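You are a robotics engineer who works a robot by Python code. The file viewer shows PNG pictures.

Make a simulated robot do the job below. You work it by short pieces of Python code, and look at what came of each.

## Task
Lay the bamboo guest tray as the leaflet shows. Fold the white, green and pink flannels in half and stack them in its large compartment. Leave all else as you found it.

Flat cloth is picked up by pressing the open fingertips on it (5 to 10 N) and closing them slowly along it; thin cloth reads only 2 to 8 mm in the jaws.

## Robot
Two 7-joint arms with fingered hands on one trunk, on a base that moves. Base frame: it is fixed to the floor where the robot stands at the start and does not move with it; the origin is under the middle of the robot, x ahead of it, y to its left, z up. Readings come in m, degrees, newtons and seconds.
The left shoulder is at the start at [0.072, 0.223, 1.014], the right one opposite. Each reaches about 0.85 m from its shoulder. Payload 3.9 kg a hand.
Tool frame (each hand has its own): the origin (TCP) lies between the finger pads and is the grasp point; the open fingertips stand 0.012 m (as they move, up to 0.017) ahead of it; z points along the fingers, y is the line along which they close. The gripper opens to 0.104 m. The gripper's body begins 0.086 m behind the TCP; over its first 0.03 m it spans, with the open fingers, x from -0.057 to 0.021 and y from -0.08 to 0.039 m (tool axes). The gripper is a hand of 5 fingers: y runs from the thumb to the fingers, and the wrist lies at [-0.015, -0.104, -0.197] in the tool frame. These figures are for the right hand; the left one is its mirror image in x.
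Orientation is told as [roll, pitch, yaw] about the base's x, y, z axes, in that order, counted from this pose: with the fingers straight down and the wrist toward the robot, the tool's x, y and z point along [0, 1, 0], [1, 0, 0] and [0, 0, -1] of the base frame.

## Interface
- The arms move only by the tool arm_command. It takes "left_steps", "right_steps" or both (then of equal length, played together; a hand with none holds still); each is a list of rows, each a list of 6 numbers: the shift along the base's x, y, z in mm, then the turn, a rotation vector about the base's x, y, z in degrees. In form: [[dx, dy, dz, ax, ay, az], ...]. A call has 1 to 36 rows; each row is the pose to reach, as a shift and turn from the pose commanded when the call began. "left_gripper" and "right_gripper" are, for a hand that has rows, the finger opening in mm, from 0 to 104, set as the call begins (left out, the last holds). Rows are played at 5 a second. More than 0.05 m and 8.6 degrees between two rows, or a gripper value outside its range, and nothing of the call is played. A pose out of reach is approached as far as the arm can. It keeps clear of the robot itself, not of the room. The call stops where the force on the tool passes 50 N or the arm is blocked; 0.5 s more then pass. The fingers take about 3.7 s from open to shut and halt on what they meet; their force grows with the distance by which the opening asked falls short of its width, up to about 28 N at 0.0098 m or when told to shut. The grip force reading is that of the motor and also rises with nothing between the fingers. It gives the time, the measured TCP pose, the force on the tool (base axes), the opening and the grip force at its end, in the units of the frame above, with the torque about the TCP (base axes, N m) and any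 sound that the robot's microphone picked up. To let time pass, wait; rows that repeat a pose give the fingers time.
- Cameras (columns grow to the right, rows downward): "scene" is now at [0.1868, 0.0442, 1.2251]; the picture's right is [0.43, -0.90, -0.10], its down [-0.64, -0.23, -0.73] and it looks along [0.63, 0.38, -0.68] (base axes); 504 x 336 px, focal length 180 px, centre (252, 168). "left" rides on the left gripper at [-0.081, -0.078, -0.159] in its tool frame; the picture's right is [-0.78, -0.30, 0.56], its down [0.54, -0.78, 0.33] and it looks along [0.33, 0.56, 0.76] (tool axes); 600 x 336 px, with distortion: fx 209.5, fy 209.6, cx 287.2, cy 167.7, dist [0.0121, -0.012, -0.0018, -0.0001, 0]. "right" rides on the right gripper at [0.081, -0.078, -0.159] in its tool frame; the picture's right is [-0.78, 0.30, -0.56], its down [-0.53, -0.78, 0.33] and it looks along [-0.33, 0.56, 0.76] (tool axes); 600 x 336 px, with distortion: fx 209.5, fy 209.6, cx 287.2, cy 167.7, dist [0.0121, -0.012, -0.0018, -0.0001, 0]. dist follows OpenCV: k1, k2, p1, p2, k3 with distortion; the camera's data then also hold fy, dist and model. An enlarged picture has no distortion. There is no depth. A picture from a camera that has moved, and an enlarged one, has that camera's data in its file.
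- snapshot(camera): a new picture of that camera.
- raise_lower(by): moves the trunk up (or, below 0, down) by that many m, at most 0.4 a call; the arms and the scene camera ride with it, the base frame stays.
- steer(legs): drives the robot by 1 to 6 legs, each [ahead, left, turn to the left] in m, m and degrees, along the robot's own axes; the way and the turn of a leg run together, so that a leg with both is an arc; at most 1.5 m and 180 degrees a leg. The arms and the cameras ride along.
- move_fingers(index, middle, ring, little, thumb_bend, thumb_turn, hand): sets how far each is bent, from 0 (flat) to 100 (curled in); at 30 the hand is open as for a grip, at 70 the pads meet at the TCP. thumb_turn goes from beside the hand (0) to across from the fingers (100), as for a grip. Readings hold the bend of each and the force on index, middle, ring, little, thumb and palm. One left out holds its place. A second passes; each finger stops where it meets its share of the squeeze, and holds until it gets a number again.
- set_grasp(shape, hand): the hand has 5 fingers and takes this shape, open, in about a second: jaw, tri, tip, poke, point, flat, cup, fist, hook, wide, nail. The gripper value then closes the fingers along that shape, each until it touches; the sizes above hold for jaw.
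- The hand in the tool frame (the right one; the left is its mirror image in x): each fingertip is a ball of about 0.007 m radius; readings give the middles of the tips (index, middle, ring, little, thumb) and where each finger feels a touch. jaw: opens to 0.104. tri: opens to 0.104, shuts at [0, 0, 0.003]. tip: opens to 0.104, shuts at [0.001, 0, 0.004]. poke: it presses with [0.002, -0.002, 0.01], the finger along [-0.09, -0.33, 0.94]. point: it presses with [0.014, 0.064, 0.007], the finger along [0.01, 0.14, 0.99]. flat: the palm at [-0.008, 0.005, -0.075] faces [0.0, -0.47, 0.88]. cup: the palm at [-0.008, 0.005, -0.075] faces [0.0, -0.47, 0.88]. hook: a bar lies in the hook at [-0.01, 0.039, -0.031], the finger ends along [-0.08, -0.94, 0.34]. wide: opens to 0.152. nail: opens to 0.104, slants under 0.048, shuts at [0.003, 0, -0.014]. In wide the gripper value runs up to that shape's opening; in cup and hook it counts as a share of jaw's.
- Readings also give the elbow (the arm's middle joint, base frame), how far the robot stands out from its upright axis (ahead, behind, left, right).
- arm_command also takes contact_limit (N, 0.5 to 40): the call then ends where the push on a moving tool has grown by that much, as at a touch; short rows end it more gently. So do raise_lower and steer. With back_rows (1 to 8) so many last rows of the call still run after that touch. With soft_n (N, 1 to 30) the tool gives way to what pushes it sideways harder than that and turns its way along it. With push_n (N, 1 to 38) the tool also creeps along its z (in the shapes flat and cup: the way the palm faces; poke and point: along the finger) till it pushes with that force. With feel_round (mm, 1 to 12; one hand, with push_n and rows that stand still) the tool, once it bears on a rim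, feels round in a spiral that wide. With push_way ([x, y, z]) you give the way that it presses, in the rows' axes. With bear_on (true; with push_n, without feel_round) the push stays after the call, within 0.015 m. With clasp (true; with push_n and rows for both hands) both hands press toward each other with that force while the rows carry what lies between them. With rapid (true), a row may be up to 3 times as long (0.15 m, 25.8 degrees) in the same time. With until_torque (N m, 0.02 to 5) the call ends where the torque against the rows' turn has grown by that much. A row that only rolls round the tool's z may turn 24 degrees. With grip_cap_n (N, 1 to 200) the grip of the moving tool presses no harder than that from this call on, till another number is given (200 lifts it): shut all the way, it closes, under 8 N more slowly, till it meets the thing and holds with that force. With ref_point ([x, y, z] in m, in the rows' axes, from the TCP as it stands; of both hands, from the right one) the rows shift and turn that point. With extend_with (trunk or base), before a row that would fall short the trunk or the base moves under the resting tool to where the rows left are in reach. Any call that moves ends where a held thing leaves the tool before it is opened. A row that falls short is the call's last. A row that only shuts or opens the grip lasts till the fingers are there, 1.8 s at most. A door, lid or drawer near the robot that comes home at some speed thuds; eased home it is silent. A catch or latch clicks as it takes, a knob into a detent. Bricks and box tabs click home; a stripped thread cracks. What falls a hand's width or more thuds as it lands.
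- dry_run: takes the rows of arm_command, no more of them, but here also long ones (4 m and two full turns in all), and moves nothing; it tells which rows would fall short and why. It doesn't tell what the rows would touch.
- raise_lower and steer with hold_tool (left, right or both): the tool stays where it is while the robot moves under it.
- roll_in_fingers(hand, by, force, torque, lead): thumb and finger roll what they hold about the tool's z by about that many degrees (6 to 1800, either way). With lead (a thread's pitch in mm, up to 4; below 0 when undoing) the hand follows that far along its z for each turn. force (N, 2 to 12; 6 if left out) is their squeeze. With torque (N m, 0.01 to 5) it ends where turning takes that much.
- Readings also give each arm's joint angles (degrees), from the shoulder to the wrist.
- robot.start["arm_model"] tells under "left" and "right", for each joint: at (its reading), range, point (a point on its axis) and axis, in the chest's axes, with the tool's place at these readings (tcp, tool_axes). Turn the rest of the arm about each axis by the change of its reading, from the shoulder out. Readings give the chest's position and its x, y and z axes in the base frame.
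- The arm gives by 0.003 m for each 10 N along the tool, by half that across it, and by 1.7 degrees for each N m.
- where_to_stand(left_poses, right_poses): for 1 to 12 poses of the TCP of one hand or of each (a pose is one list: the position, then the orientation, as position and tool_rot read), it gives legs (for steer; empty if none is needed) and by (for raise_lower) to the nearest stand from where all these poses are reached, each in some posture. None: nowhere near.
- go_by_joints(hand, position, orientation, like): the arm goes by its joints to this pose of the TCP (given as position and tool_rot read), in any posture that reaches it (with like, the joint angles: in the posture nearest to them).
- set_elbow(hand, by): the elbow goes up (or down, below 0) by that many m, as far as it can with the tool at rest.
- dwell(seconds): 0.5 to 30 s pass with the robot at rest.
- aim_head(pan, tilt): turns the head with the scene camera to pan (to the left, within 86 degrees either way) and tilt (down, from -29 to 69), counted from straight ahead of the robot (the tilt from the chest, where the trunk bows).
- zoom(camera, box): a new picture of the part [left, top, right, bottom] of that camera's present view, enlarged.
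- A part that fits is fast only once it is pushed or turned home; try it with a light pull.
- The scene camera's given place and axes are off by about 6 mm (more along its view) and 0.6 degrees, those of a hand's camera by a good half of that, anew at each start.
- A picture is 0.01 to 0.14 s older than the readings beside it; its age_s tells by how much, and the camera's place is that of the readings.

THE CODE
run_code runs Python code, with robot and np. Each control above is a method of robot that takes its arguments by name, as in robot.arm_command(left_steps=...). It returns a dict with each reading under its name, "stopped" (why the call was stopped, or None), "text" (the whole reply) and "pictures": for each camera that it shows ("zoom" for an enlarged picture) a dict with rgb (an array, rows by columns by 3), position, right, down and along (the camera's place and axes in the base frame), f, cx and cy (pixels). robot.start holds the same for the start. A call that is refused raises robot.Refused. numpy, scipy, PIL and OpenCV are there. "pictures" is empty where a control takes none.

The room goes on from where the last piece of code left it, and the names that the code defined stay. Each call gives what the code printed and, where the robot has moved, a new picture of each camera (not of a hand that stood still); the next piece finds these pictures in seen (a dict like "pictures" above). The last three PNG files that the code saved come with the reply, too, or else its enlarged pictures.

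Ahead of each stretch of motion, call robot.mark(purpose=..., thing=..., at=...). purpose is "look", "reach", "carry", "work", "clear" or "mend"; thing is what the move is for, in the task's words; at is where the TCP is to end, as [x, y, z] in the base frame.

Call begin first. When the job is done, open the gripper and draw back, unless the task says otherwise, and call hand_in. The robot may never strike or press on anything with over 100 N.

Request:
begin()

```text
The code runs in /workdir/runs/start0.
t: 0.0
left_position: [0.4192, 0.4212, 1.0232]
left_tool_rot: [-0.1, 0.1, 0.1]
left_ft_force: [0.0, 0.0, 0.0]
left_torque: [0.0, 0.0, 0.0]
left_finger_gap: 0.1037
left_grasp_force: 0.1
left_shape: jaw
left_bend: [30.0, 30.0, 30.0, 30.0, 30.0, 97.0]
left_finger forces: [0.1, 0.0, 0.1, 0.1, 0.0, 0.0]
left_fingertips: [[-0.0054, 0.0585, 0.0028], [0.0109, 0.0594, 0.0038], [0.0284, 0.0593, 0.0004], [0.0434, 0.057, -0.0189], [-0.0001, -0.0589, 0.0017]]
left_joint angles: [90.3, 84.5, -33.9, 112.8, 88.8, -98.2, 26.1]
left_elbow: [0.117, 0.548, 1.022]
right_position: [0.4359, -0.0266, 1.0652]
right_tool_rot: [-0.1, 0.1, 0.1]
right_ft_force: [0.0, 0.0, 0.0]
right_torque: [0.0, 0.0, 0.0]
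right_finger_gap: 0.1037
right_grasp_force: 0.1
right_shape: jaw
right_bend: [30.0, 30.0, 30.0, 30.0, 30.0, 97.0]
right_finger forces: [0.0, 0.0, 0.0, 0.0, 0.1, 0.0]
right_fingertips: [[0.0059, 0.0577, 0.0043], [-0.0114, 0.0587, 0.0043], [-0.0279, 0.0591, -0.0001], [-0.0428, 0.0565, -0.019], [-0.0001, -0.0594, 0.0018]]
right_joint angles: [141.0, 24.5, -83.7, 108.5, -86.5, 96.1, -95.8]
right_elbow: [0.31, -0.341, 1.207]
trunk travel left (down, up): [-0.144, 0.248]
robot x, y, heading: [-0.0003, -0.0041, 0.0]
stands out: [0.51, 0.43, 0.62, 0.4]
chest position: [0.0342, 0.0017, 1.0225]
chest axes: [[0.976, -0.0004, -0.2178], [0.0, 1.0, -0.0017], [0.2178, 0.0017, 0.976]]
head pan, tilt: [26.4, 31.6]
at 0 s; pictures: scene, right, left
```

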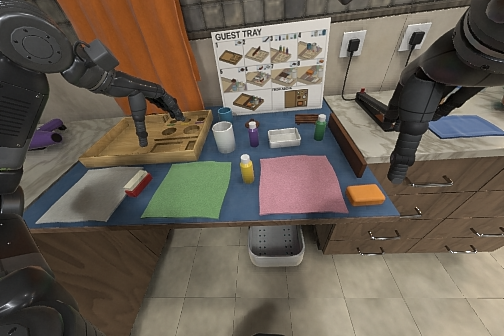

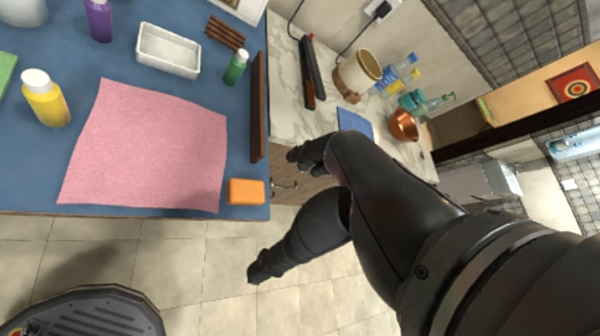

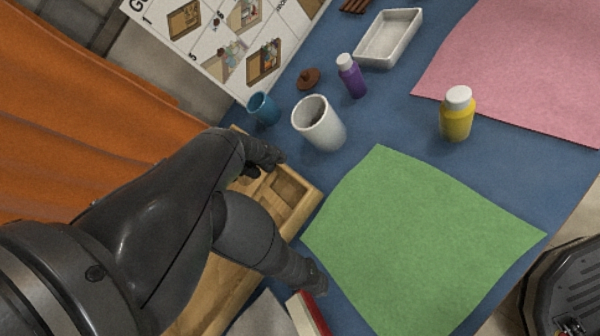

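```python
from PIL import Image
import os
def save(p, name, scale=1):
    im = Image.fromarray(np.asarray(p['rgb']).astype(np.uint8))
    if scale!=1: im = im.resize((int(im.width*scale), int(im.height*scale)), Image.LANCZOS)
    im.save(name)
print(robot.start.keys())
print({k:(v if k!='rgb' else v.shape) for k,v in robot.start['pictures']['scene'].items()})
z = robot.zoom(camera='scene', box=[205,10,340,120])
print(z['text'])
p=z['pictures']['zoom']; print({k:(v if k!='rgb' else v.shape) for k,v in p.items()})
save(p,'leaf.png')
```

```text
dict_keys(['stopped', 'text', 't', 'left_position', 'left_tool_rot', 'left_ft_force', 'left_torque', 'left_finger_gap', 'left_grasp_force', 'left_shape', 'left_bend', 'left_finger forces', 'left_fingertips', 'left_joint angles', 'left_elbow', 'right_position', 'right_tool_rot', 'right_ft_force', 'right_torque', 'right_finger_gap', 'right_grasp_force', 'right_shape', 'right_bend', 'right_finger forces', 'right_fingertips', 'right_joint angles', 'right_elbow', 'trunk travel left (down, up)', 'robot x, y, heading', 'stands out', 'chest position', 'chest axes', 'head pan, tilt', 'pictures', 'arm_model'])
{'position': array([0.1868, 0.0442, 1.2251]), 'right': array([ 0.4336, -0.8961, -0.0952]), 'down': array([-0.6438, -0.2341, -0.7285]), 'along': array([ 0.6305,  0.3772, -0.6784]), 'f': 179.8, 'cx': 252.0, 'cy': 168.0, 'age_s': 0.036, 'rgb': (336, 504, 3)}
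3.06 times; it has an f, cx and cy of its own
{'position': array([0.1868, 0.0442, 1.2251]), 'right': array([ 0.4336, -0.8961, -0.0952]), 'down': array([-0.6438, -0.2341, -0.7285]), 'along': array([ 0.6305,  0.3772, -0.6784]), 'f': 549.3, 'cx': 189.4, 'cy': 482.6, 'age_s': 0.036, 'rgb': (336, 504, 3)}
at 0 s; pictures: leaf.png
```

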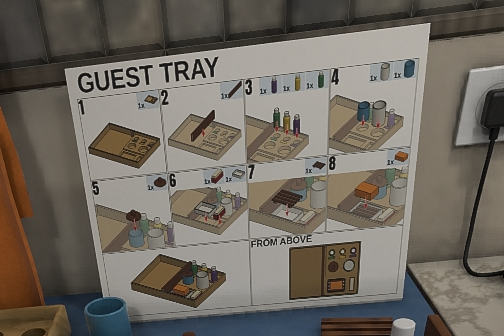

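```python
def zm(cam, box, name, scale=2):
    z = robot.zoom(camera=cam, box=box)
    p=z['pictures']['zoom']; save(p,name,scale); return p
zm('scene',[212,32,276,75],'a.png')
zm('scene',[266,26,330,69],'b.png')
zm('scene',[268,80,320,114],'c.png');
```

```text
at 0 s; pictures: a.png, b.png, c.png
```

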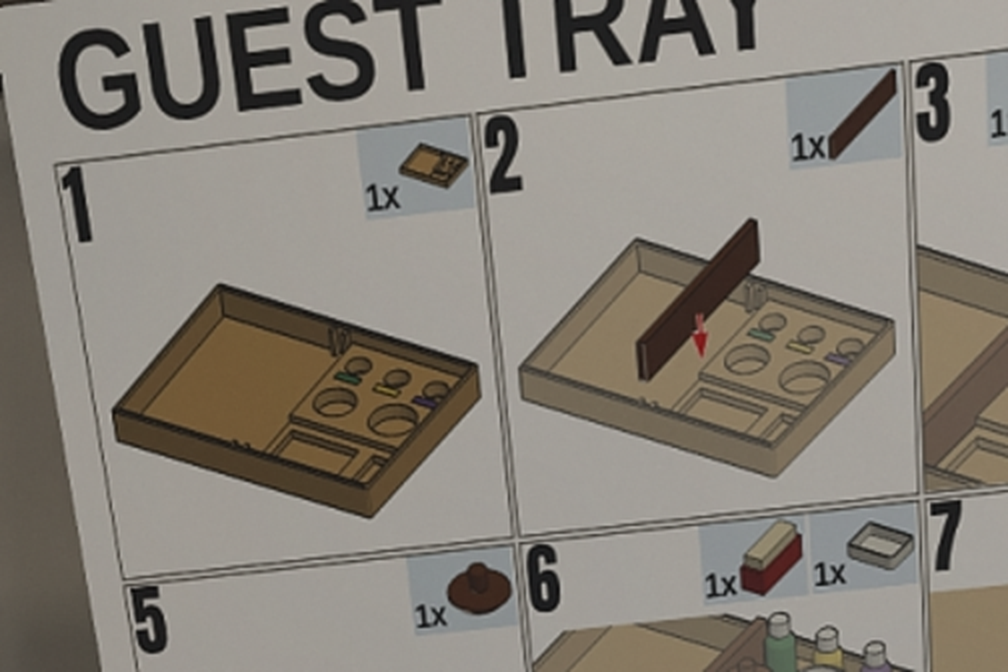

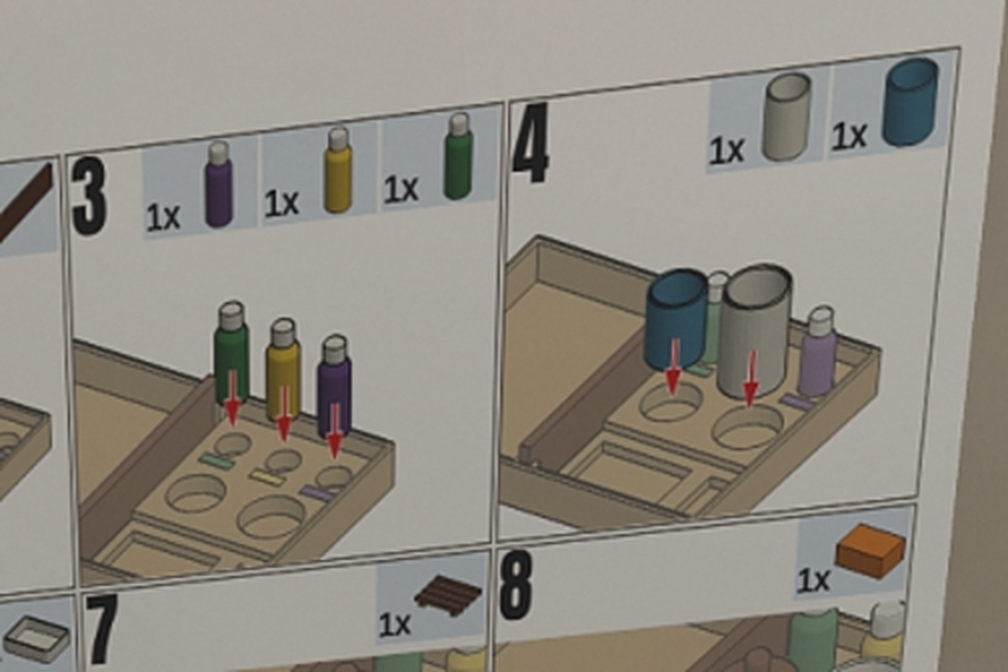

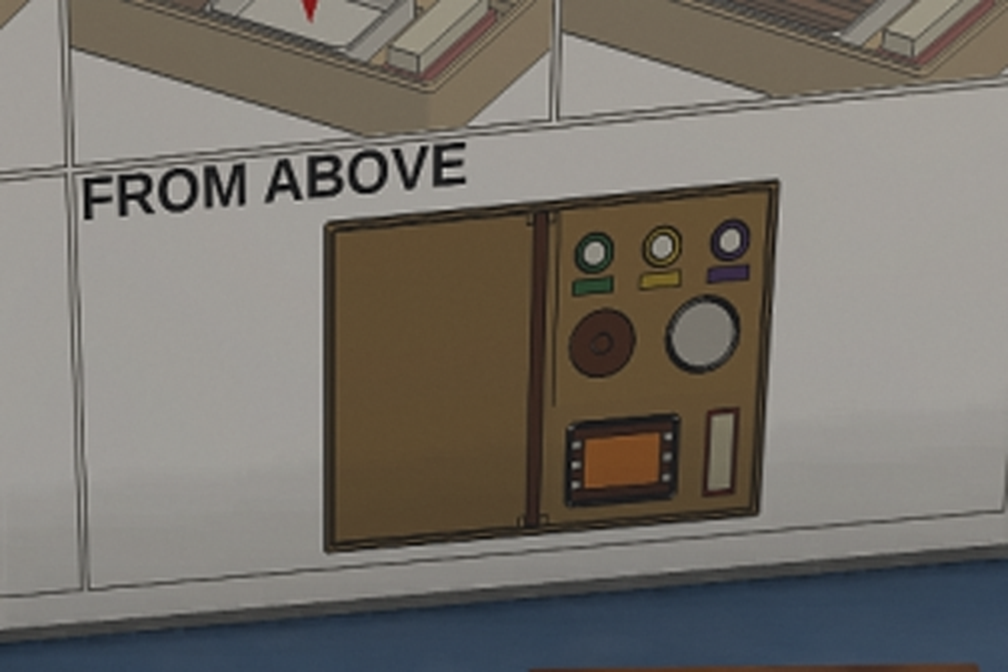

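```python
zm('scene',[217,60,275,98],'a.png')
zm('scene',[268,55,326,93],'b.png')
zm('scene',[220,82,272,116],'c.png');
```

```text
at 0 s; pictures: a.png, b.png, c.png
```

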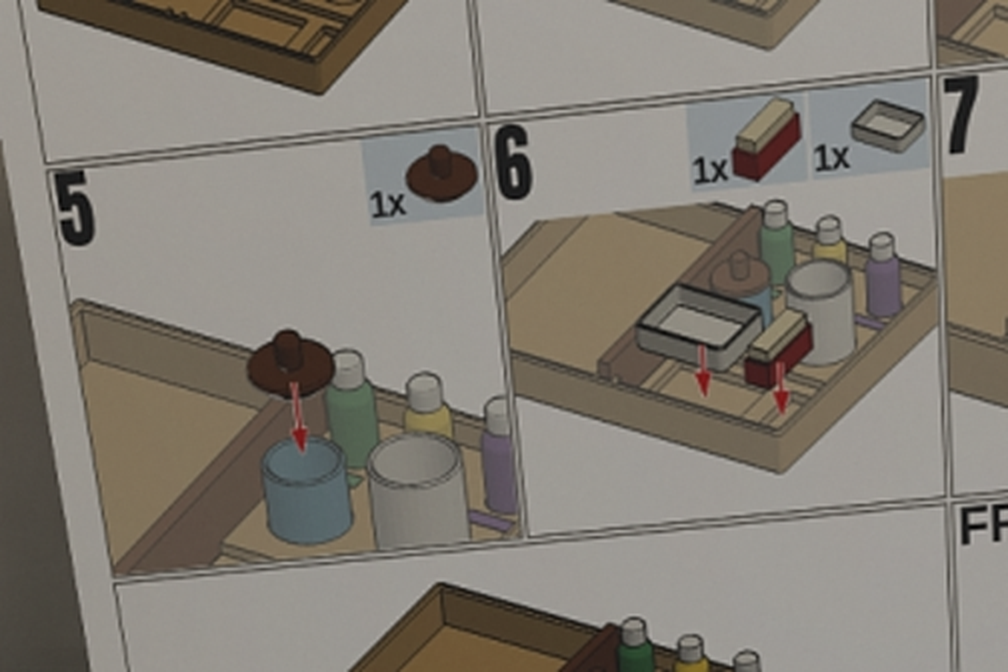

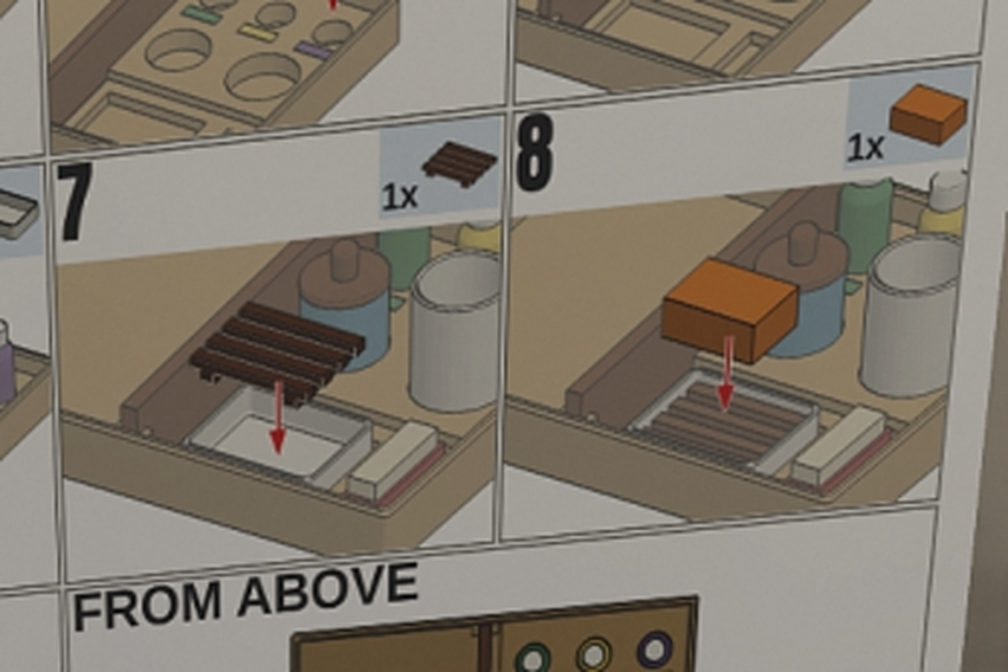

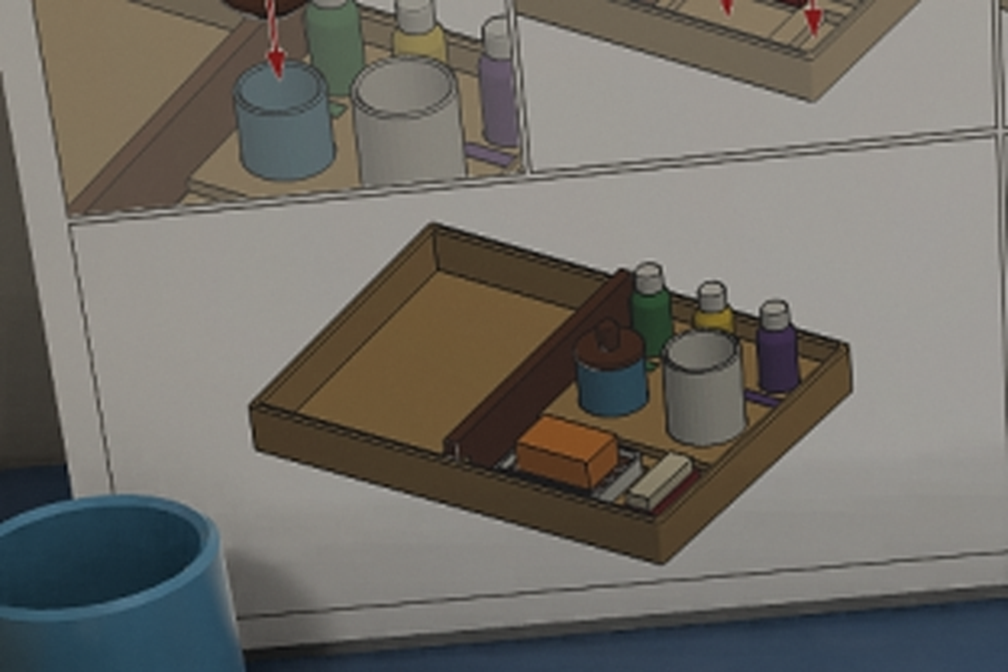

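```python
zm('scene',[70,95,220,195],'a.png')
zm('scene',[200,95,350,195],'b.png')
zm('scene',[280,95,430,225],'c.png');
```

```text
at 0 s; pictures: a.png, b.png, c.png
```

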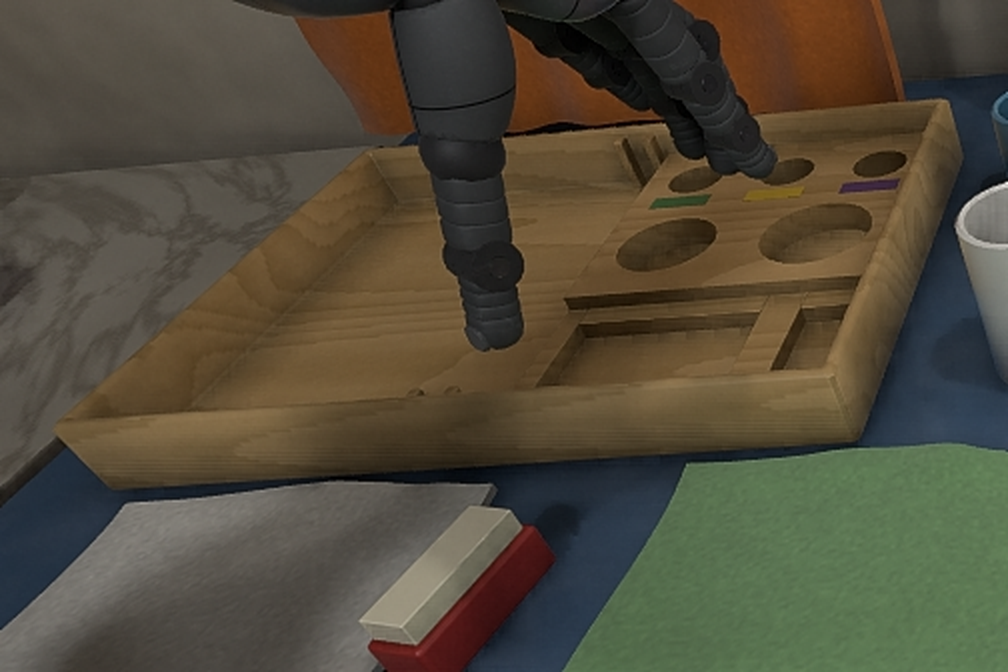

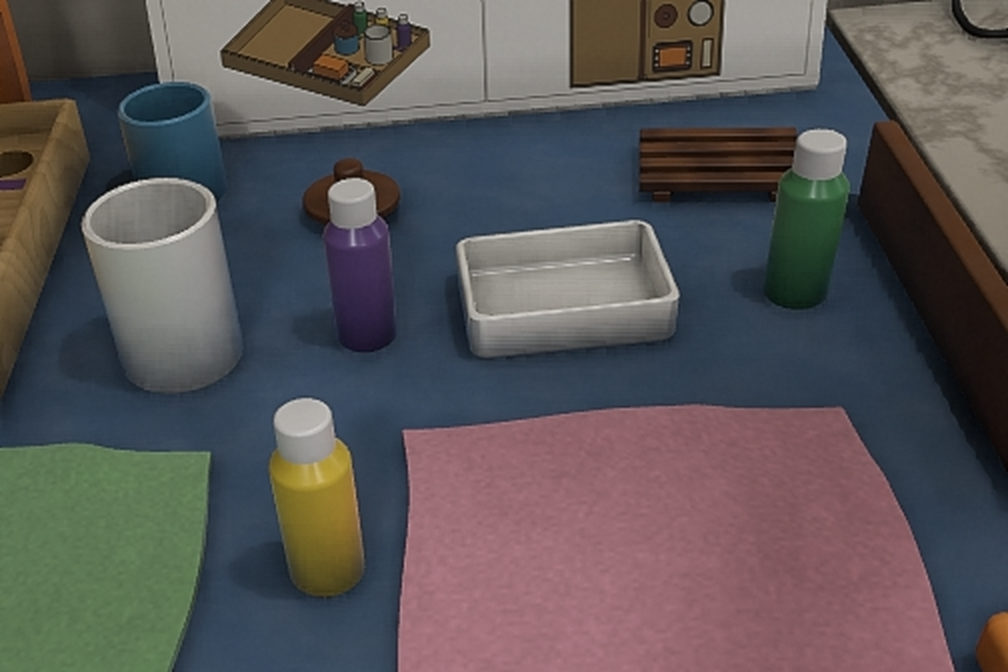

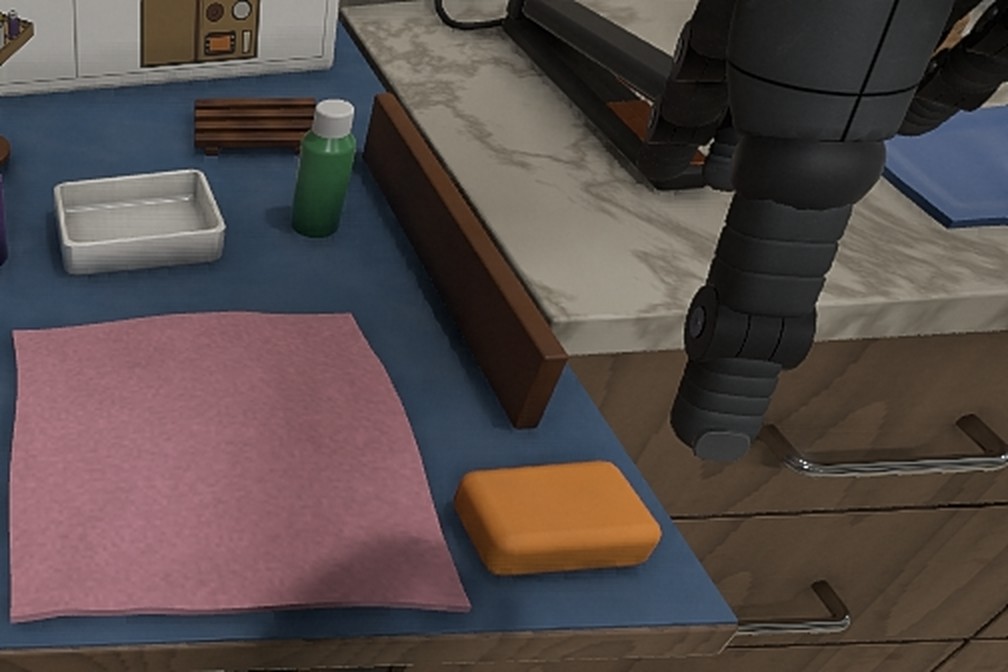

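```python
import cv2
from scipy.spatial.transform import Rotation as Rot
np.set_printoptions(precision=4, suppress=True, linewidth=150)
S0 = robot.start['pictures']
for k in S0: print(k,{a:(v if a!='rgb' else v.shape) for a,v in S0[k].items()})
def Kmat(p): return np.array([[p['f'],0,p['cx']],[0,p.get('fy',p['f']),p['cy']],[0,0,1.]])
def ray(p,u,v):
    if 'dist' in p and p['dist'] is not None:
        xy = cv2.undistortPoints(np.array([[[u,v]]],float),Kmat(p),np.array(p['dist'],float))[0,0]
    else: xy = [(u-p['cx'])/p['f'],(v-p['cy'])/p.get('fy',p['f'])]
    d = np.array(p['along'])+xy[0]*np.array(p['right'])+xy[1]*np.array(p['down'])
    return np.array(p['position']), d/np.linalg.norm(d)
def onz(p,u,v,z):
    o,d=ray(p,u,v); return o+d*(z-o[2])/d[2]
def proj(p,X):
    X=np.atleast_2d(X)-np.array(p['position'])
    c=np.stack([X@np.array(p['right']),X@np.array(p['down']),X@np.array(p['along'])],1)
    if 'dist' in p and p['dist'] is not None:
        uv,_=cv2.projectPoints(c,np.zeros(3),np.zeros(3),Kmat(p),np.array(p['dist'],float)); return uv[:,0,:]
    return np.stack([p['cx']+p['f']*c[:,0]/c[:,2],p['cy']+p.get('fy',p['f'])*c[:,1]/c[:,2]],1)
def tri(*obs):
    A=np.zeros((3,3));b=np.zeros(3);R=[]
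    for p,u,v in obs:
        o,d=ray(p,u,v);M=np.eye(3)-np.outer(d,d);A+=M;b+=M@o;R.append((o,M))
    X=np.linalg.solve(A,b)
    return X,[round(float(np.linalg.norm(M@(X-o))),4) for o,M in R]
save(S0['scene'],'a.png',3); save(S0['right'],'b.png',2.5); save(S0['left'],'c.png',2.5)
print(robot.start['arm_model'])
```

```text
scene {'position': array([0.1868, 0.0442, 1.2251]), 'right': array([ 0.4336, -0.8961, -0.0952]), 'down': array([-0.6438, -0.2341, -0.7285]), 'along': array([ 0.6305,  0.3772, -0.6784]), 'f': 179.8, 'cx': 252.0, 'cy': 168.0, 'age_s': 0.036, 'rgb': (336, 504, 3)}
right {'position': array([0.357 , 0.0552, 1.2241]), 'right': array([ 0.2986, -0.7742,  0.5581]), 'down': array([-0.776 , -0.5374, -0.3301]), 'along': array([ 0.5555, -0.3345, -0.7613]), 'f': 209.5, 'cx': 287.2, 'cy': 167.7, 'fy': 209.6, 'dist': array([ 0.0121, -0.012 , -0.0018, -0.0001,  0.    ]), 'model': 'radial', 'age_s': 0.021, 'rgb': (336, 600, 3)}
left {'position': array([0.3414, 0.3411, 1.182 ]), 'right': array([-0.2959, -0.7778, -0.5545]), 'down': array([-0.7786,  0.5327, -0.3318]), 'along': array([ 0.5534,  0.3336, -0.7633]), 'f': 209.5, 'cx': 287.2, 'cy': 167.7, 'fy': 209.6, 'dist': array([ 0.0121, -0.012 , -0.0018, -0.0001,  0.    ]), 'model': 'radial', 'age_s': 0.014, 'rgb': (336, 600, 3)}
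{'left': {'at': [90.32, 84.46, -33.94, 112.81, 88.82, -98.16, 26.13], 'range': [[-66.0, 170.0], [-23.0, 147.0], [-147.0, 147.0], [2.0, 144.0], [-164.0, 164.0], [-115.0, 115.0], [-172.0, 172.0]], 'point': [[0.0385, 0.1518, 0.0007], [0.0384, 0.2213, 0.0008], [0.0479, 0.3192, 0.001], [0.081, 0.5463, 0.0182], [0.1324, 0.522, 0.0989], [0.229, 0.4322, 0.2567], [0.2708, 0.4323, 0.221]], 'axis': [[0.0004, -1.0, -0.0017], [-0.0069, -0.0017, 1.0], [-0.0962, -0.9954, -0.0023], [0.8296, -0.0789, -0.5527], [-0.4697, 0.4367, -0.7673], [-0.2848, -0.8976, -0.3365], [-0.7605, -0.0022, 0.6494]], 'slides': [False, False, False, False, False, False, False], 'tcp': [0.3737, 0.4177, 0.0867], 'tool_axes': [[-0.0014, 1.0, 0.0017], [0.9763, 0.001, 0.2166], [0.2166, 0.002, -0.9763]]}, 'right': {'at': [140.96, 24.46, -83.68, 108.46, -86.52, 96.09, -95.8], 'range': [[-66.0, 170.0], [-23.0, 147.0], [-147.0, 147.0], [2.0, 144.0], [-164.0, 164.0], [-115.0, 115.0], [-172.0, 172.0]], 'point': [[0.0386, -0.1553, 0.0001], [0.0386, -0.2248, 0.0], [0.0949, -0.2656, 0.0695], [0.2296, -0.3426, 0.2395], [0.2399, -0.2491, 0.2696], [0.2363, -0.0457, 0.2997], [0.2782, -0.0456, 0.2641]], 'axis': [[0.0004, -1.0, -0.0017], [0.7776, 0.0013, -0.6288], [0.5725, -0.4149, 0.7071], [-0.8015, -0.1014, 0.5894], [-0.0173, 0.989, 0.1467], [-0.6454, 0.101, -0.7572], [0.7612, 0.0022, -0.6485]], 'slides': [False, False, False, False, False, False, False], 'tcp': [0.3812, -0.0302, 0.13], 'tool_axes': [[-0.0018, 1.0, 0.0013], [0.976, 0.0014, 0.2177], [0.2177, 0.0016, -0.976]]}}
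at 0 s; pictures: a.png, b.png, c.png
```

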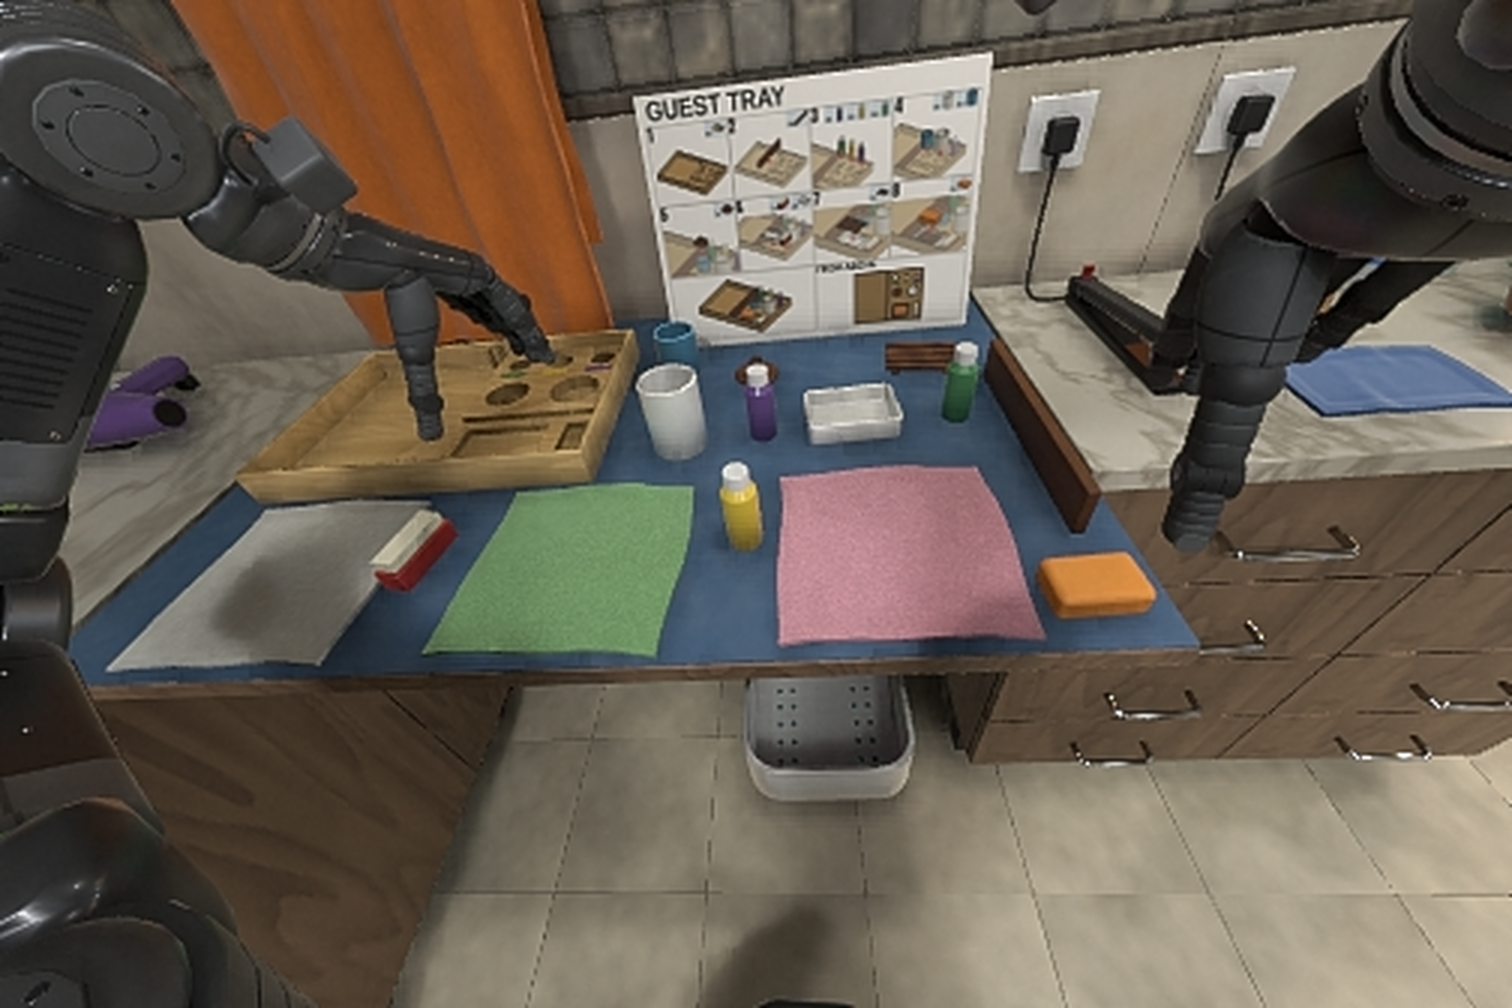

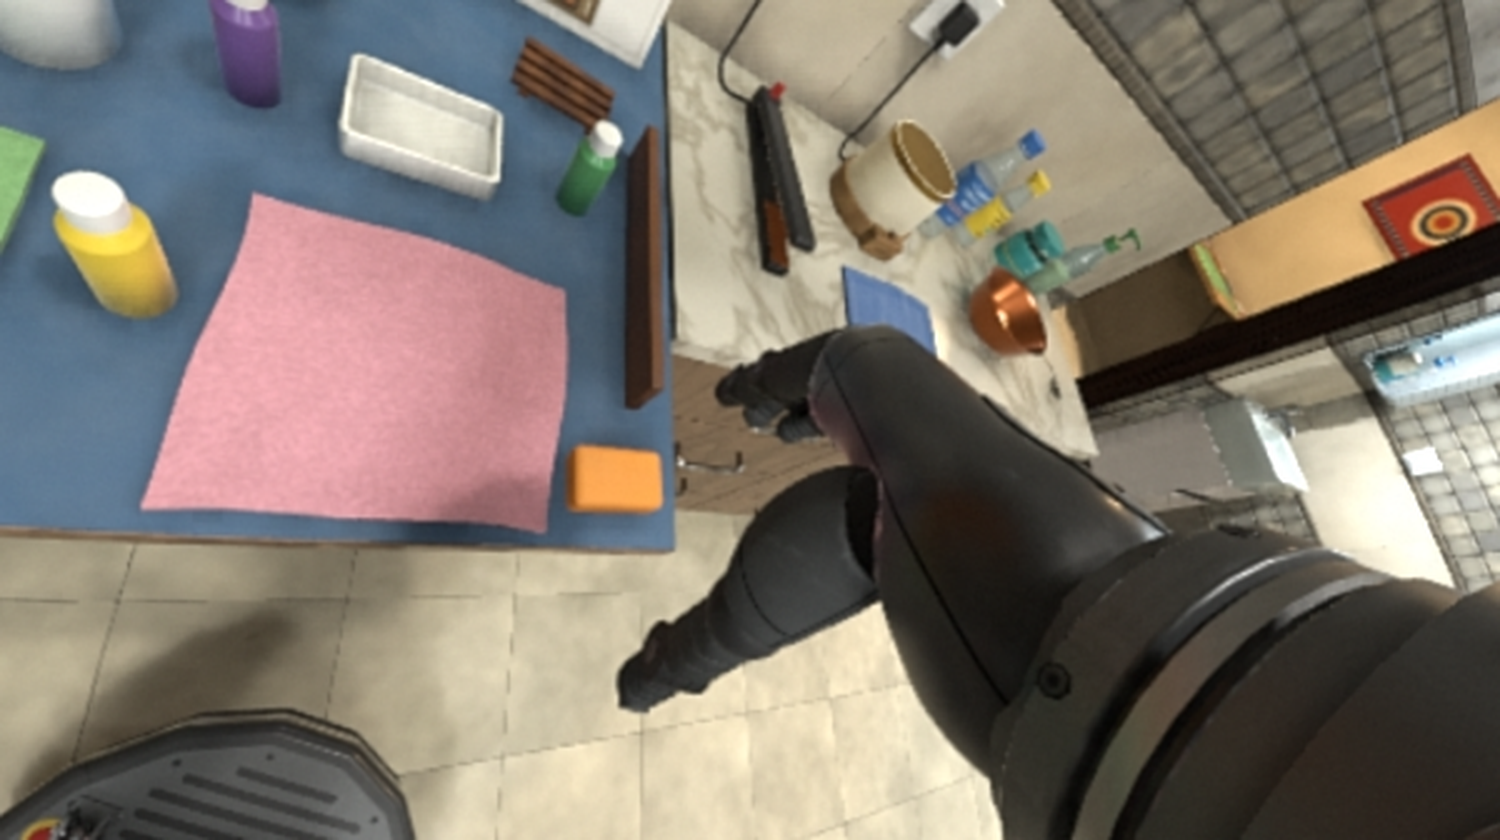

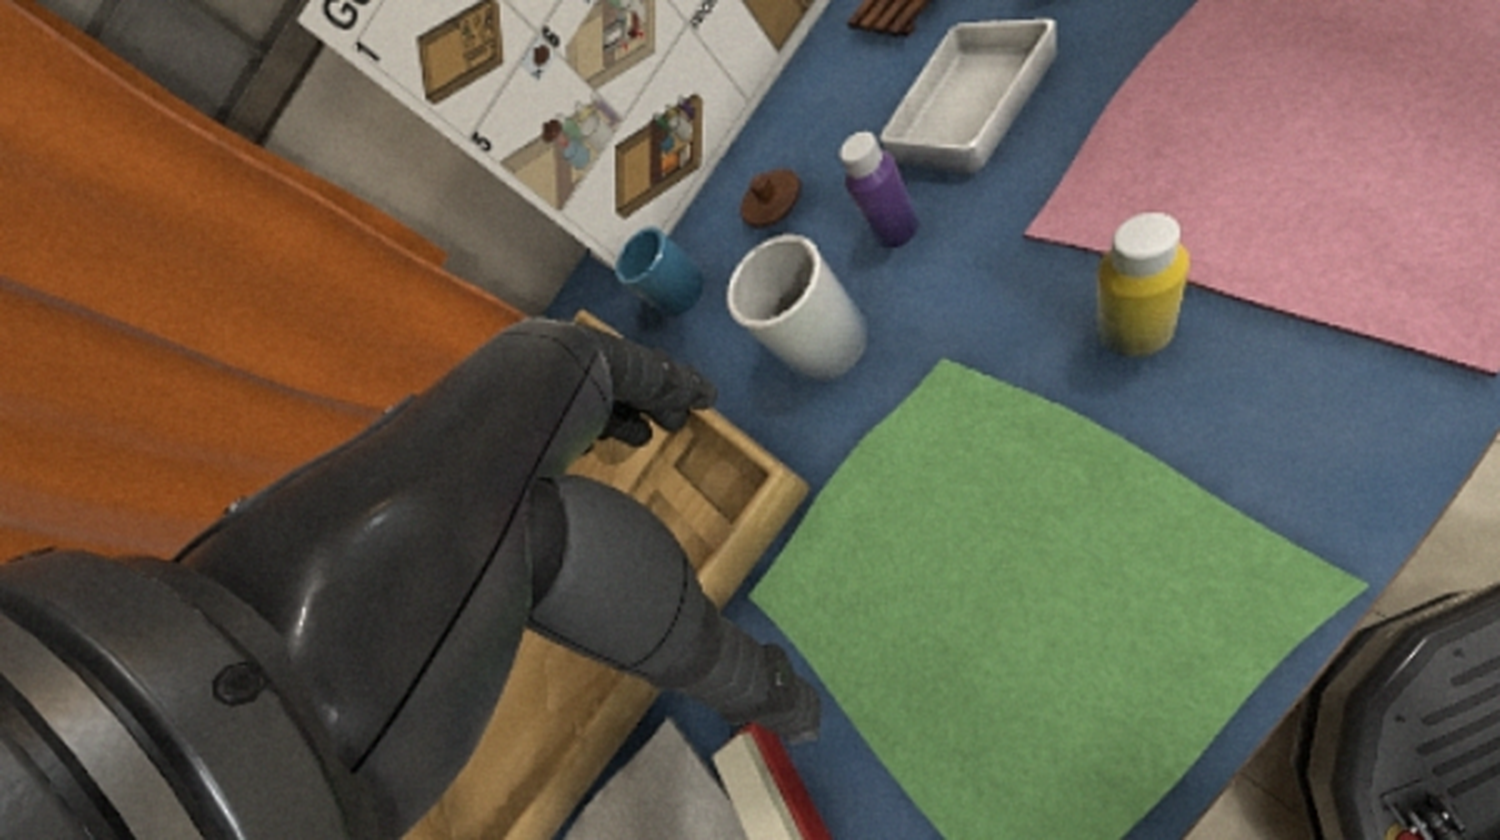

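```python
s,r,l=S0['scene'],S0['right'],S0['left']
def S(u,v): return (s,u/3,v/3)
def R_(u,v): return (r,u/2.5,v/2.5)
def L_(u,v): return (l,u/2.5,v/2.5)
pts={'pinkFL':[S(781,478),R_(252,193),L_(1026,236)],
'pinkNL':[S(779,643),R_(142,509),L_(1497,373)],
'pinkFR':[S(977,467),R_(565,290)],
'pinkNR':[S(1046,637),R_(546,531)],
'greenFR':[S(694,487),R_(45,141),L_(945,358)],
'greenNR':[S(657,655),L_(1368,585)],
'greenFL':[S(517,492),L_(749,596)],
'tableNR':[S(1199,647),R_(674,548)],
'yellowcap':[S(735,470),R_(88,192),L_(1147,234)],
'purplecap':[S(757,370),L_(859,147)],
'greencap':[S(967,348),R_(608,134)],
'trayNRtop':[S(583,455),L_(808,487)],
}
for k,v in pts.items():
    print(k,*tri(*v))
    if len(v)==3: print('   hands',*tri(*v[1:]))
```

```text
pinkFL [0.5569 0.239  0.8675] [0.0063, 0.0027, 0.0047]
   hands [0.5546 0.2415 0.8666] [0.0019, 0.0019]
pinkNL [0.3782 0.1594 0.8718] [0.0049, 0.0012, 0.0056]
   hands [0.3764 0.1606 0.8689] [0.003, 0.003]
pinkFR [0.6242 0.0611 0.8825] [0.0035, 0.0035]
pinkNR [ 0.4577 -0.0151  0.8749] [0.0031, 0.0031]
greenFR [0.5152 0.3176 0.8666] [0.0058, 0.0015, 0.005]
   hands [0.5136 0.32   0.8645] [0.0021, 0.0021]
greenNR [0.333  0.2431 0.8692] [0.0069, 0.0069]
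greenFL [0.4432 0.5004 0.8651] [0.0075, 0.0075]
tableNR [ 0.4949 -0.1112  0.8648] [0.0038, 0.0038]
yellowcap [0.4707 0.2341 0.947 ] [0.0046, 0.001, 0.0041]
   hands [0.4693 0.2357 0.9451] [0.0017, 0.0017]
purplecap [0.6328 0.2907 0.9404] [0.0037, 0.0037]
greencap [0.6935 0.0957 0.966 ] [0.0031, 0.0031]
trayNRtop [0.4729 0.4177 0.9102] [0.0109, 0.0109]
at 0 s; pictures: none, as the robot has not moved
```

```python
ZT=0.864
e1=onz(s,1199/3,647/3,ZT); e2=onz(s,90/3,688/3,ZT); print(e1,e2,np.degrees(np.arctan2(*(e2-e1)[[1,0]]))-90)
e3=onz(r,674/2.5,548/2.5,ZT); e4=onz(r,0,527/2.5,ZT); print(e3,e4,np.degrees(np.arctan2(*(e4-e3)[[1,0]]))-90)
e5=onz(l,1500/2.5,430/2.5,ZT); e6=onz(l,1170/2.5,840/2.5,ZT); print(e5,e6,np.degrees(np.arctan2(*(e6-e3)[[1,0]]))-90)
TH=np.radians(24.5)
def axes(th): return np.array([np.cos(th),np.sin(th),0]),np.array([-np.sin(th),np.cos(th),0])
EA,EL=axes(TH)
def T2B(a,b,z=0): return a*EA+b*EL+np.array([0,0,z])
def B2T(X): X=np.asarray(X); return np.array([X@EA,X@EL,X[2]])
def ortho(p,z,a0,a1,b0,b1,res=0.001,grid=0.05,name=None):
    A=np.arange(a1,a0,-res);B=np.arange(b1,b0,-res)
    AA,BB=np.meshgrid(A,B,indexing='ij')
    X=AA[...,None]*EA+BB[...,None]*EL+np.array([0,0,z])
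    uv=proj(p,X.reshape(-1,3)).reshape(len(A),len(B),2).astype(np.float32)
    off=0.5
    im=cv2.remap(np.ascontiguousarray(p['rgb']).astype(np.uint8),uv[...,0]-off,uv[...,1]-off,cv2.INTER_CUBIC)
    beh=((X-np.array(p['position']))@np.array(p['along']))<0.01
    im[beh]=0
    if grid:
        ov=im.copy()
        for a in np.arange(np.ceil(a0/grid)*grid,a1,grid):
            y=int(round((a1-a)/res)); cv2.line(ov,(0,y),(im.shape[1],y),(255,255,0),1)
        for b in np.arange(np.ceil(b0/grid)*grid,b1,grid):
            x=int(round((b1-b)/res)); cv2.line(ov,(x,0),(x,im.shape[0]),(255,255,0),1)
        im=cv2.addWeighted(ov,0.3,im,0.7,0)
        for a in np.arange(np.ceil(a0/grid)*grid,a1,grid):
            y=int(round((a1-a)/res)); cv2.putText(im,'%.2f'%a,(2,y-2),0,0.4,(255,255,255),1)
        for b in np.arange(np.ceil(b0/grid)*grid,b1,grid):
            x=int(round((b1-b)/res)); cv2.putText(im,'%.2f'%b,(x+2,12),0,0.4,(255,255,255),1)
    if name: Image.fromarray(im).save(name)
    return im
ortho(s,ZT,0.3,1.1,-0.4,0.8,name='a.png');ortho(r,ZT,0.3,1.1,-0.4,0.8,name='b.png');ortho(l,ZT,0.3,1.1,-0.4,0.8,name='c.png');
```

```text
[ 0.497  -0.1158  0.864 ] [0.1313 0.6705 0.864 ] 24.946929890532587
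[ 0.4945 -0.1074  0.864 ] [0.3501 0.1974 0.864 ] 25.346679770692873
[0.3554 0.173  0.864 ] [0.2705 0.3597 0.864 ] 25.6221259045287
at 0 s; pictures: a.png, b.png, c.png
```

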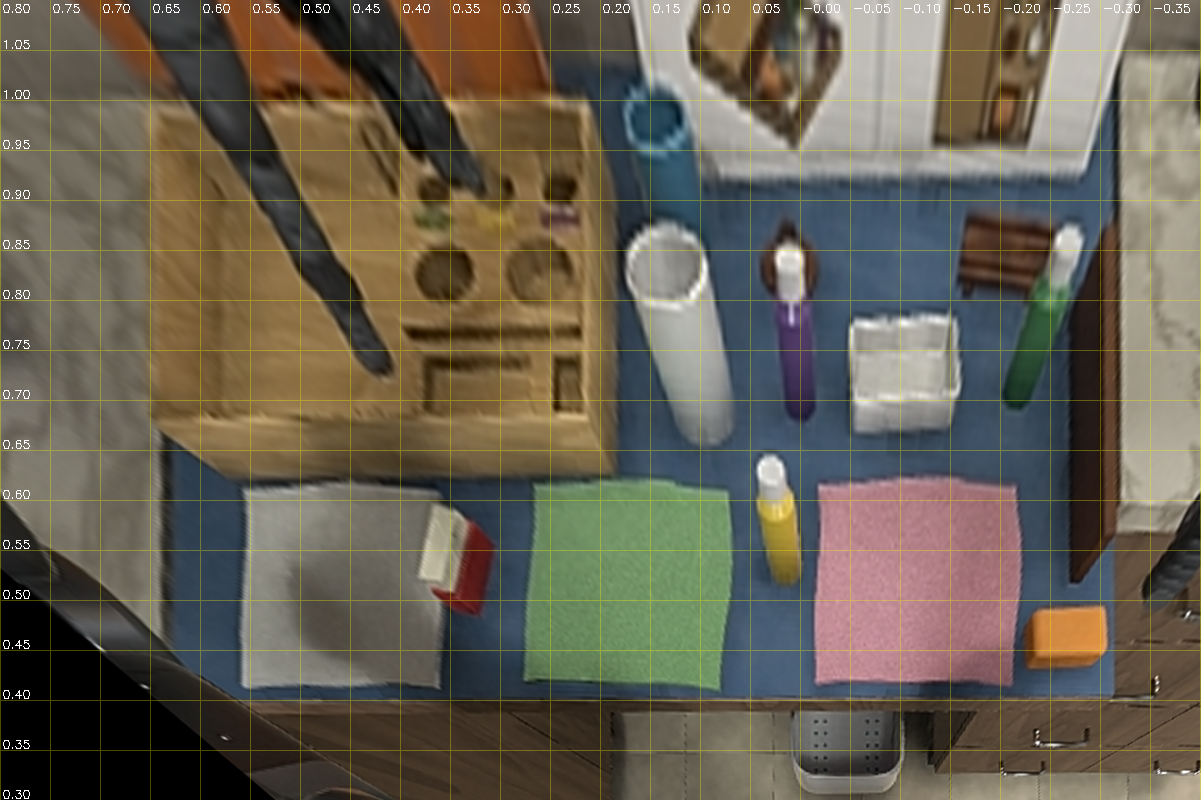

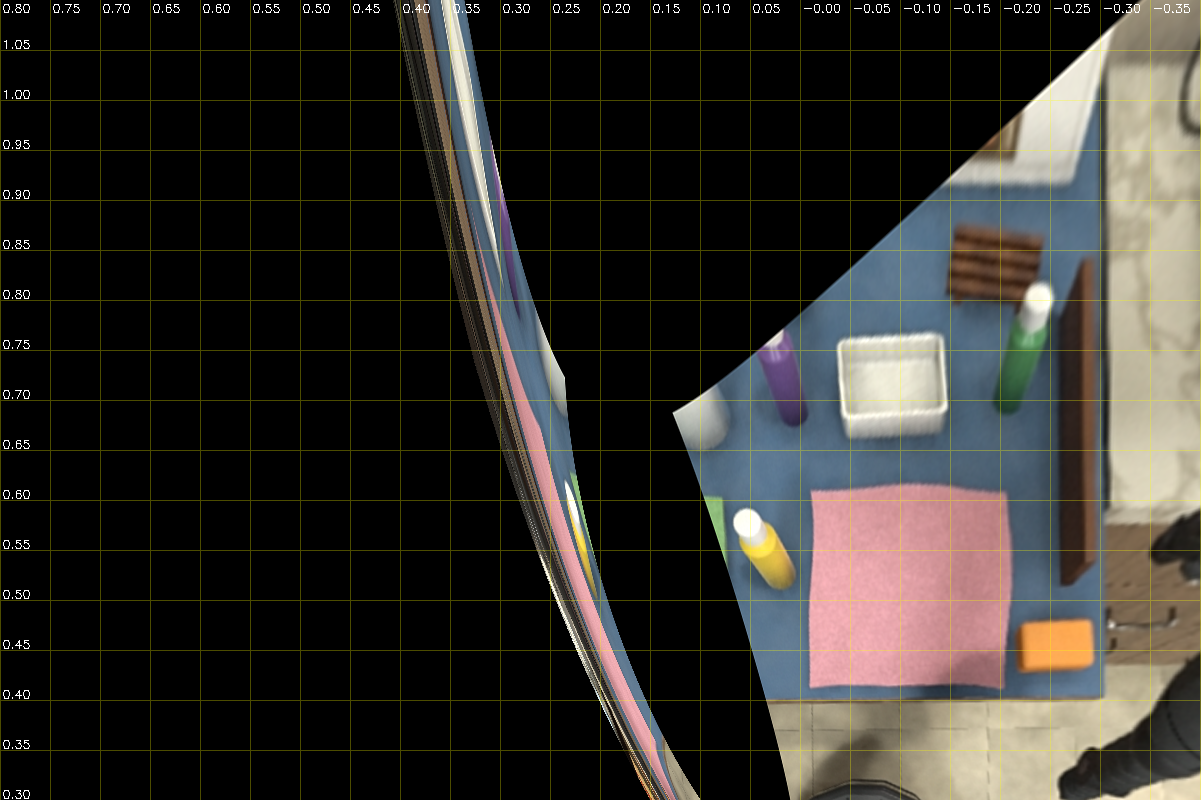

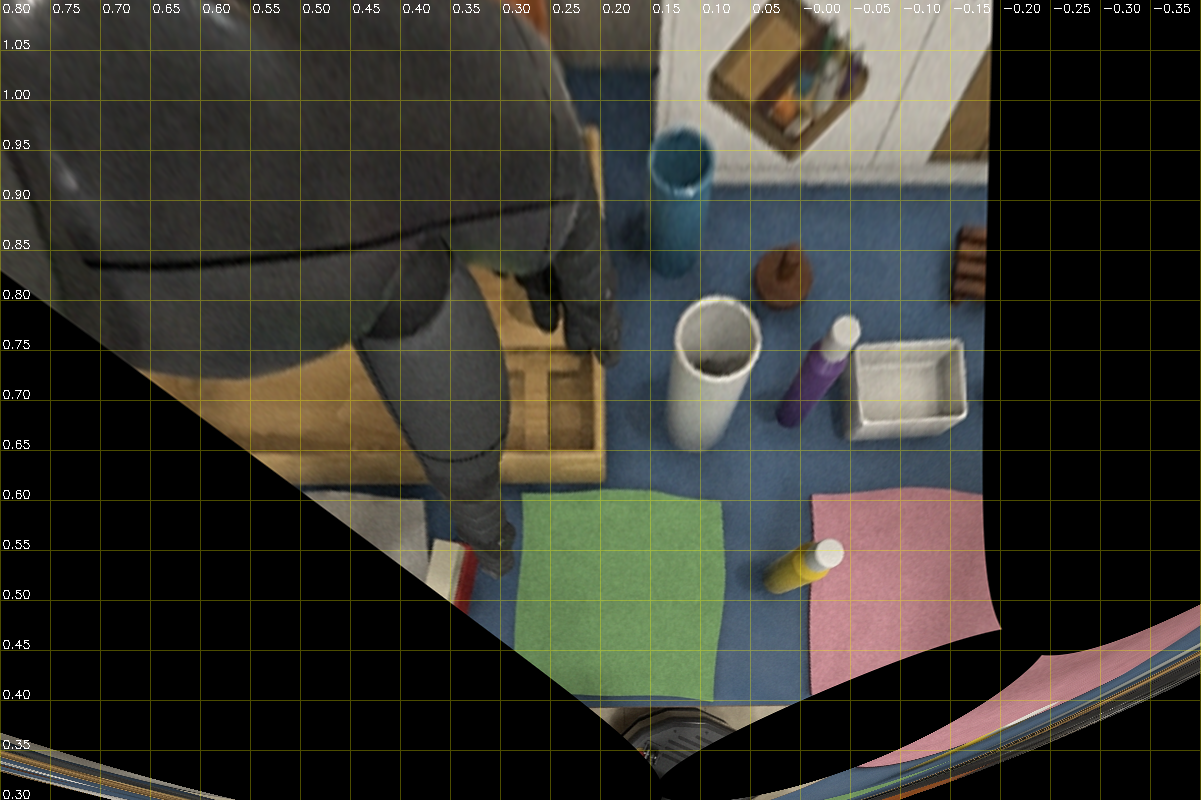

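```python
import time, pickle
def mosaic(cam, box, k=4):
    # undistorted high-res picture of a part of the view; box in undistorted px
    W,H=(504,336) if cam=='scene' else (600,336)
    bw,bh=W/k,H/k
    x0,y0,x1,y1=box
    nx=max(1,int(np.ceil((x1-x0-bw)/(bw*0.9)))+1); ny=max(1,int(np.ceil((y1-y0-bh)/(bh*0.9)))+1)
    tiles=[]
    for j in range(ny):
        for i in range(nx):
            xa=x0+(x1-x0-bw)*i/max(nx-1,1); ya=y0+(y1-y0-bh)*j/max(ny-1,1)
            xa=min(max(xa,0),W-bw); ya=min(max(ya,0),H-bh)
            tiles.append(robot.zoom(camera=cam,box=[float(xa),float(ya),float(xa+bw),float(ya+bh)])['pictures']['zoom'])
    t0=tiles[0]; f=t0['f']
    xs=[(-t['cx']*f/t['f'],(t['rgb'].shape[1]-t['cx'])*f/t['f']) for t in tiles]; ys=[(-t['cy']*f/t['f'],(t['rgb'].shape[0]-t['cy'])*f/t['f']) for t in tiles]
    X0=min(a for a,b in xs);X1=max(b for a,b in xs);Y0=min(a for a,b in ys);Y1=max(b for a,b in ys)
    w,h=int(X1-X0),int(Y1-Y0)
    acc=np.zeros((h,w,3));wt=np.zeros((h,w))
    for t in tiles:
        sc=f/t['f']
        M=np.array([[sc,0,-X0-t['cx']*sc+0.5*(sc-1)],[0,sc,-Y0-t['cy']*sc+0.5*(sc-1)]])
        im=cv2.warpAffine(t['rgb'].astype(np.float32),M,(w,h),flags=cv2.INTER_CUBIC,borderMode=cv2.BORDER_REPLICATE)
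        hh,ww=t['rgb'].shape[:2]
        m=np.minimum.outer(np.minimum(np.arange(hh),np.arange(hh)[::-1])+1.,np.minimum(np.arange(ww),np.arange(ww)[::-1])+1.).astype(np.float32)
        m=cv2.warpAffine(m,M,(w,h))
        acc+=im*m[...,None];wt+=m
    out={k_:t0[k_] for k_ in ('position','right','down','along')}
    out.update(f=f,cx=-X0,cy=-Y0,rgb=np.clip(acc/np.maximum(wt,1e-6)[...,None],0,255).astype(np.uint8),cam=cam)
    return out
t=time.time()
z=robot.zoom(camera='right',box=[100,50,200,106]); print(z['text'],{a:(v if a!='rgb' else v.shape) for a,v in z['pictures']['zoom'].items()})
MS0=mosaic('scene',[20,95,410,230],4); print(time.time()-t)
MR0=mosaic('right',[0,0,290,230],4)
ML0=mosaic('left',[200,0,600,336],4); print(time.time()-t)
save(MS0,'a.png');save(MR0,'b.png');save(ML0,'c.png')
print(MS0['rgb'].shape,MR0['rgb'].shape,ML0['rgb'].shape)
```

```text
5.93 times; it has an f, cx and cy of its own {'position': array([0.357 , 0.0552, 1.2241]), 'right': array([ 0.2986, -0.7742,  0.5581]), 'down': array([-0.776 , -0.5374, -0.3301]), 'along': array([ 0.5555, -0.3345, -0.7613]), 'f': 1242.4, 'cx': 1111.7, 'cy': 694.6, 'age_s': 0.021, 'rgb': (332, 600, 3)}
3.1585328578948975
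14.309423446655273
(540, 1560, 3) (857, 1095, 3) (1528, 1802, 3)
at 0 s; pictures: a.png, b.png, c.png
```

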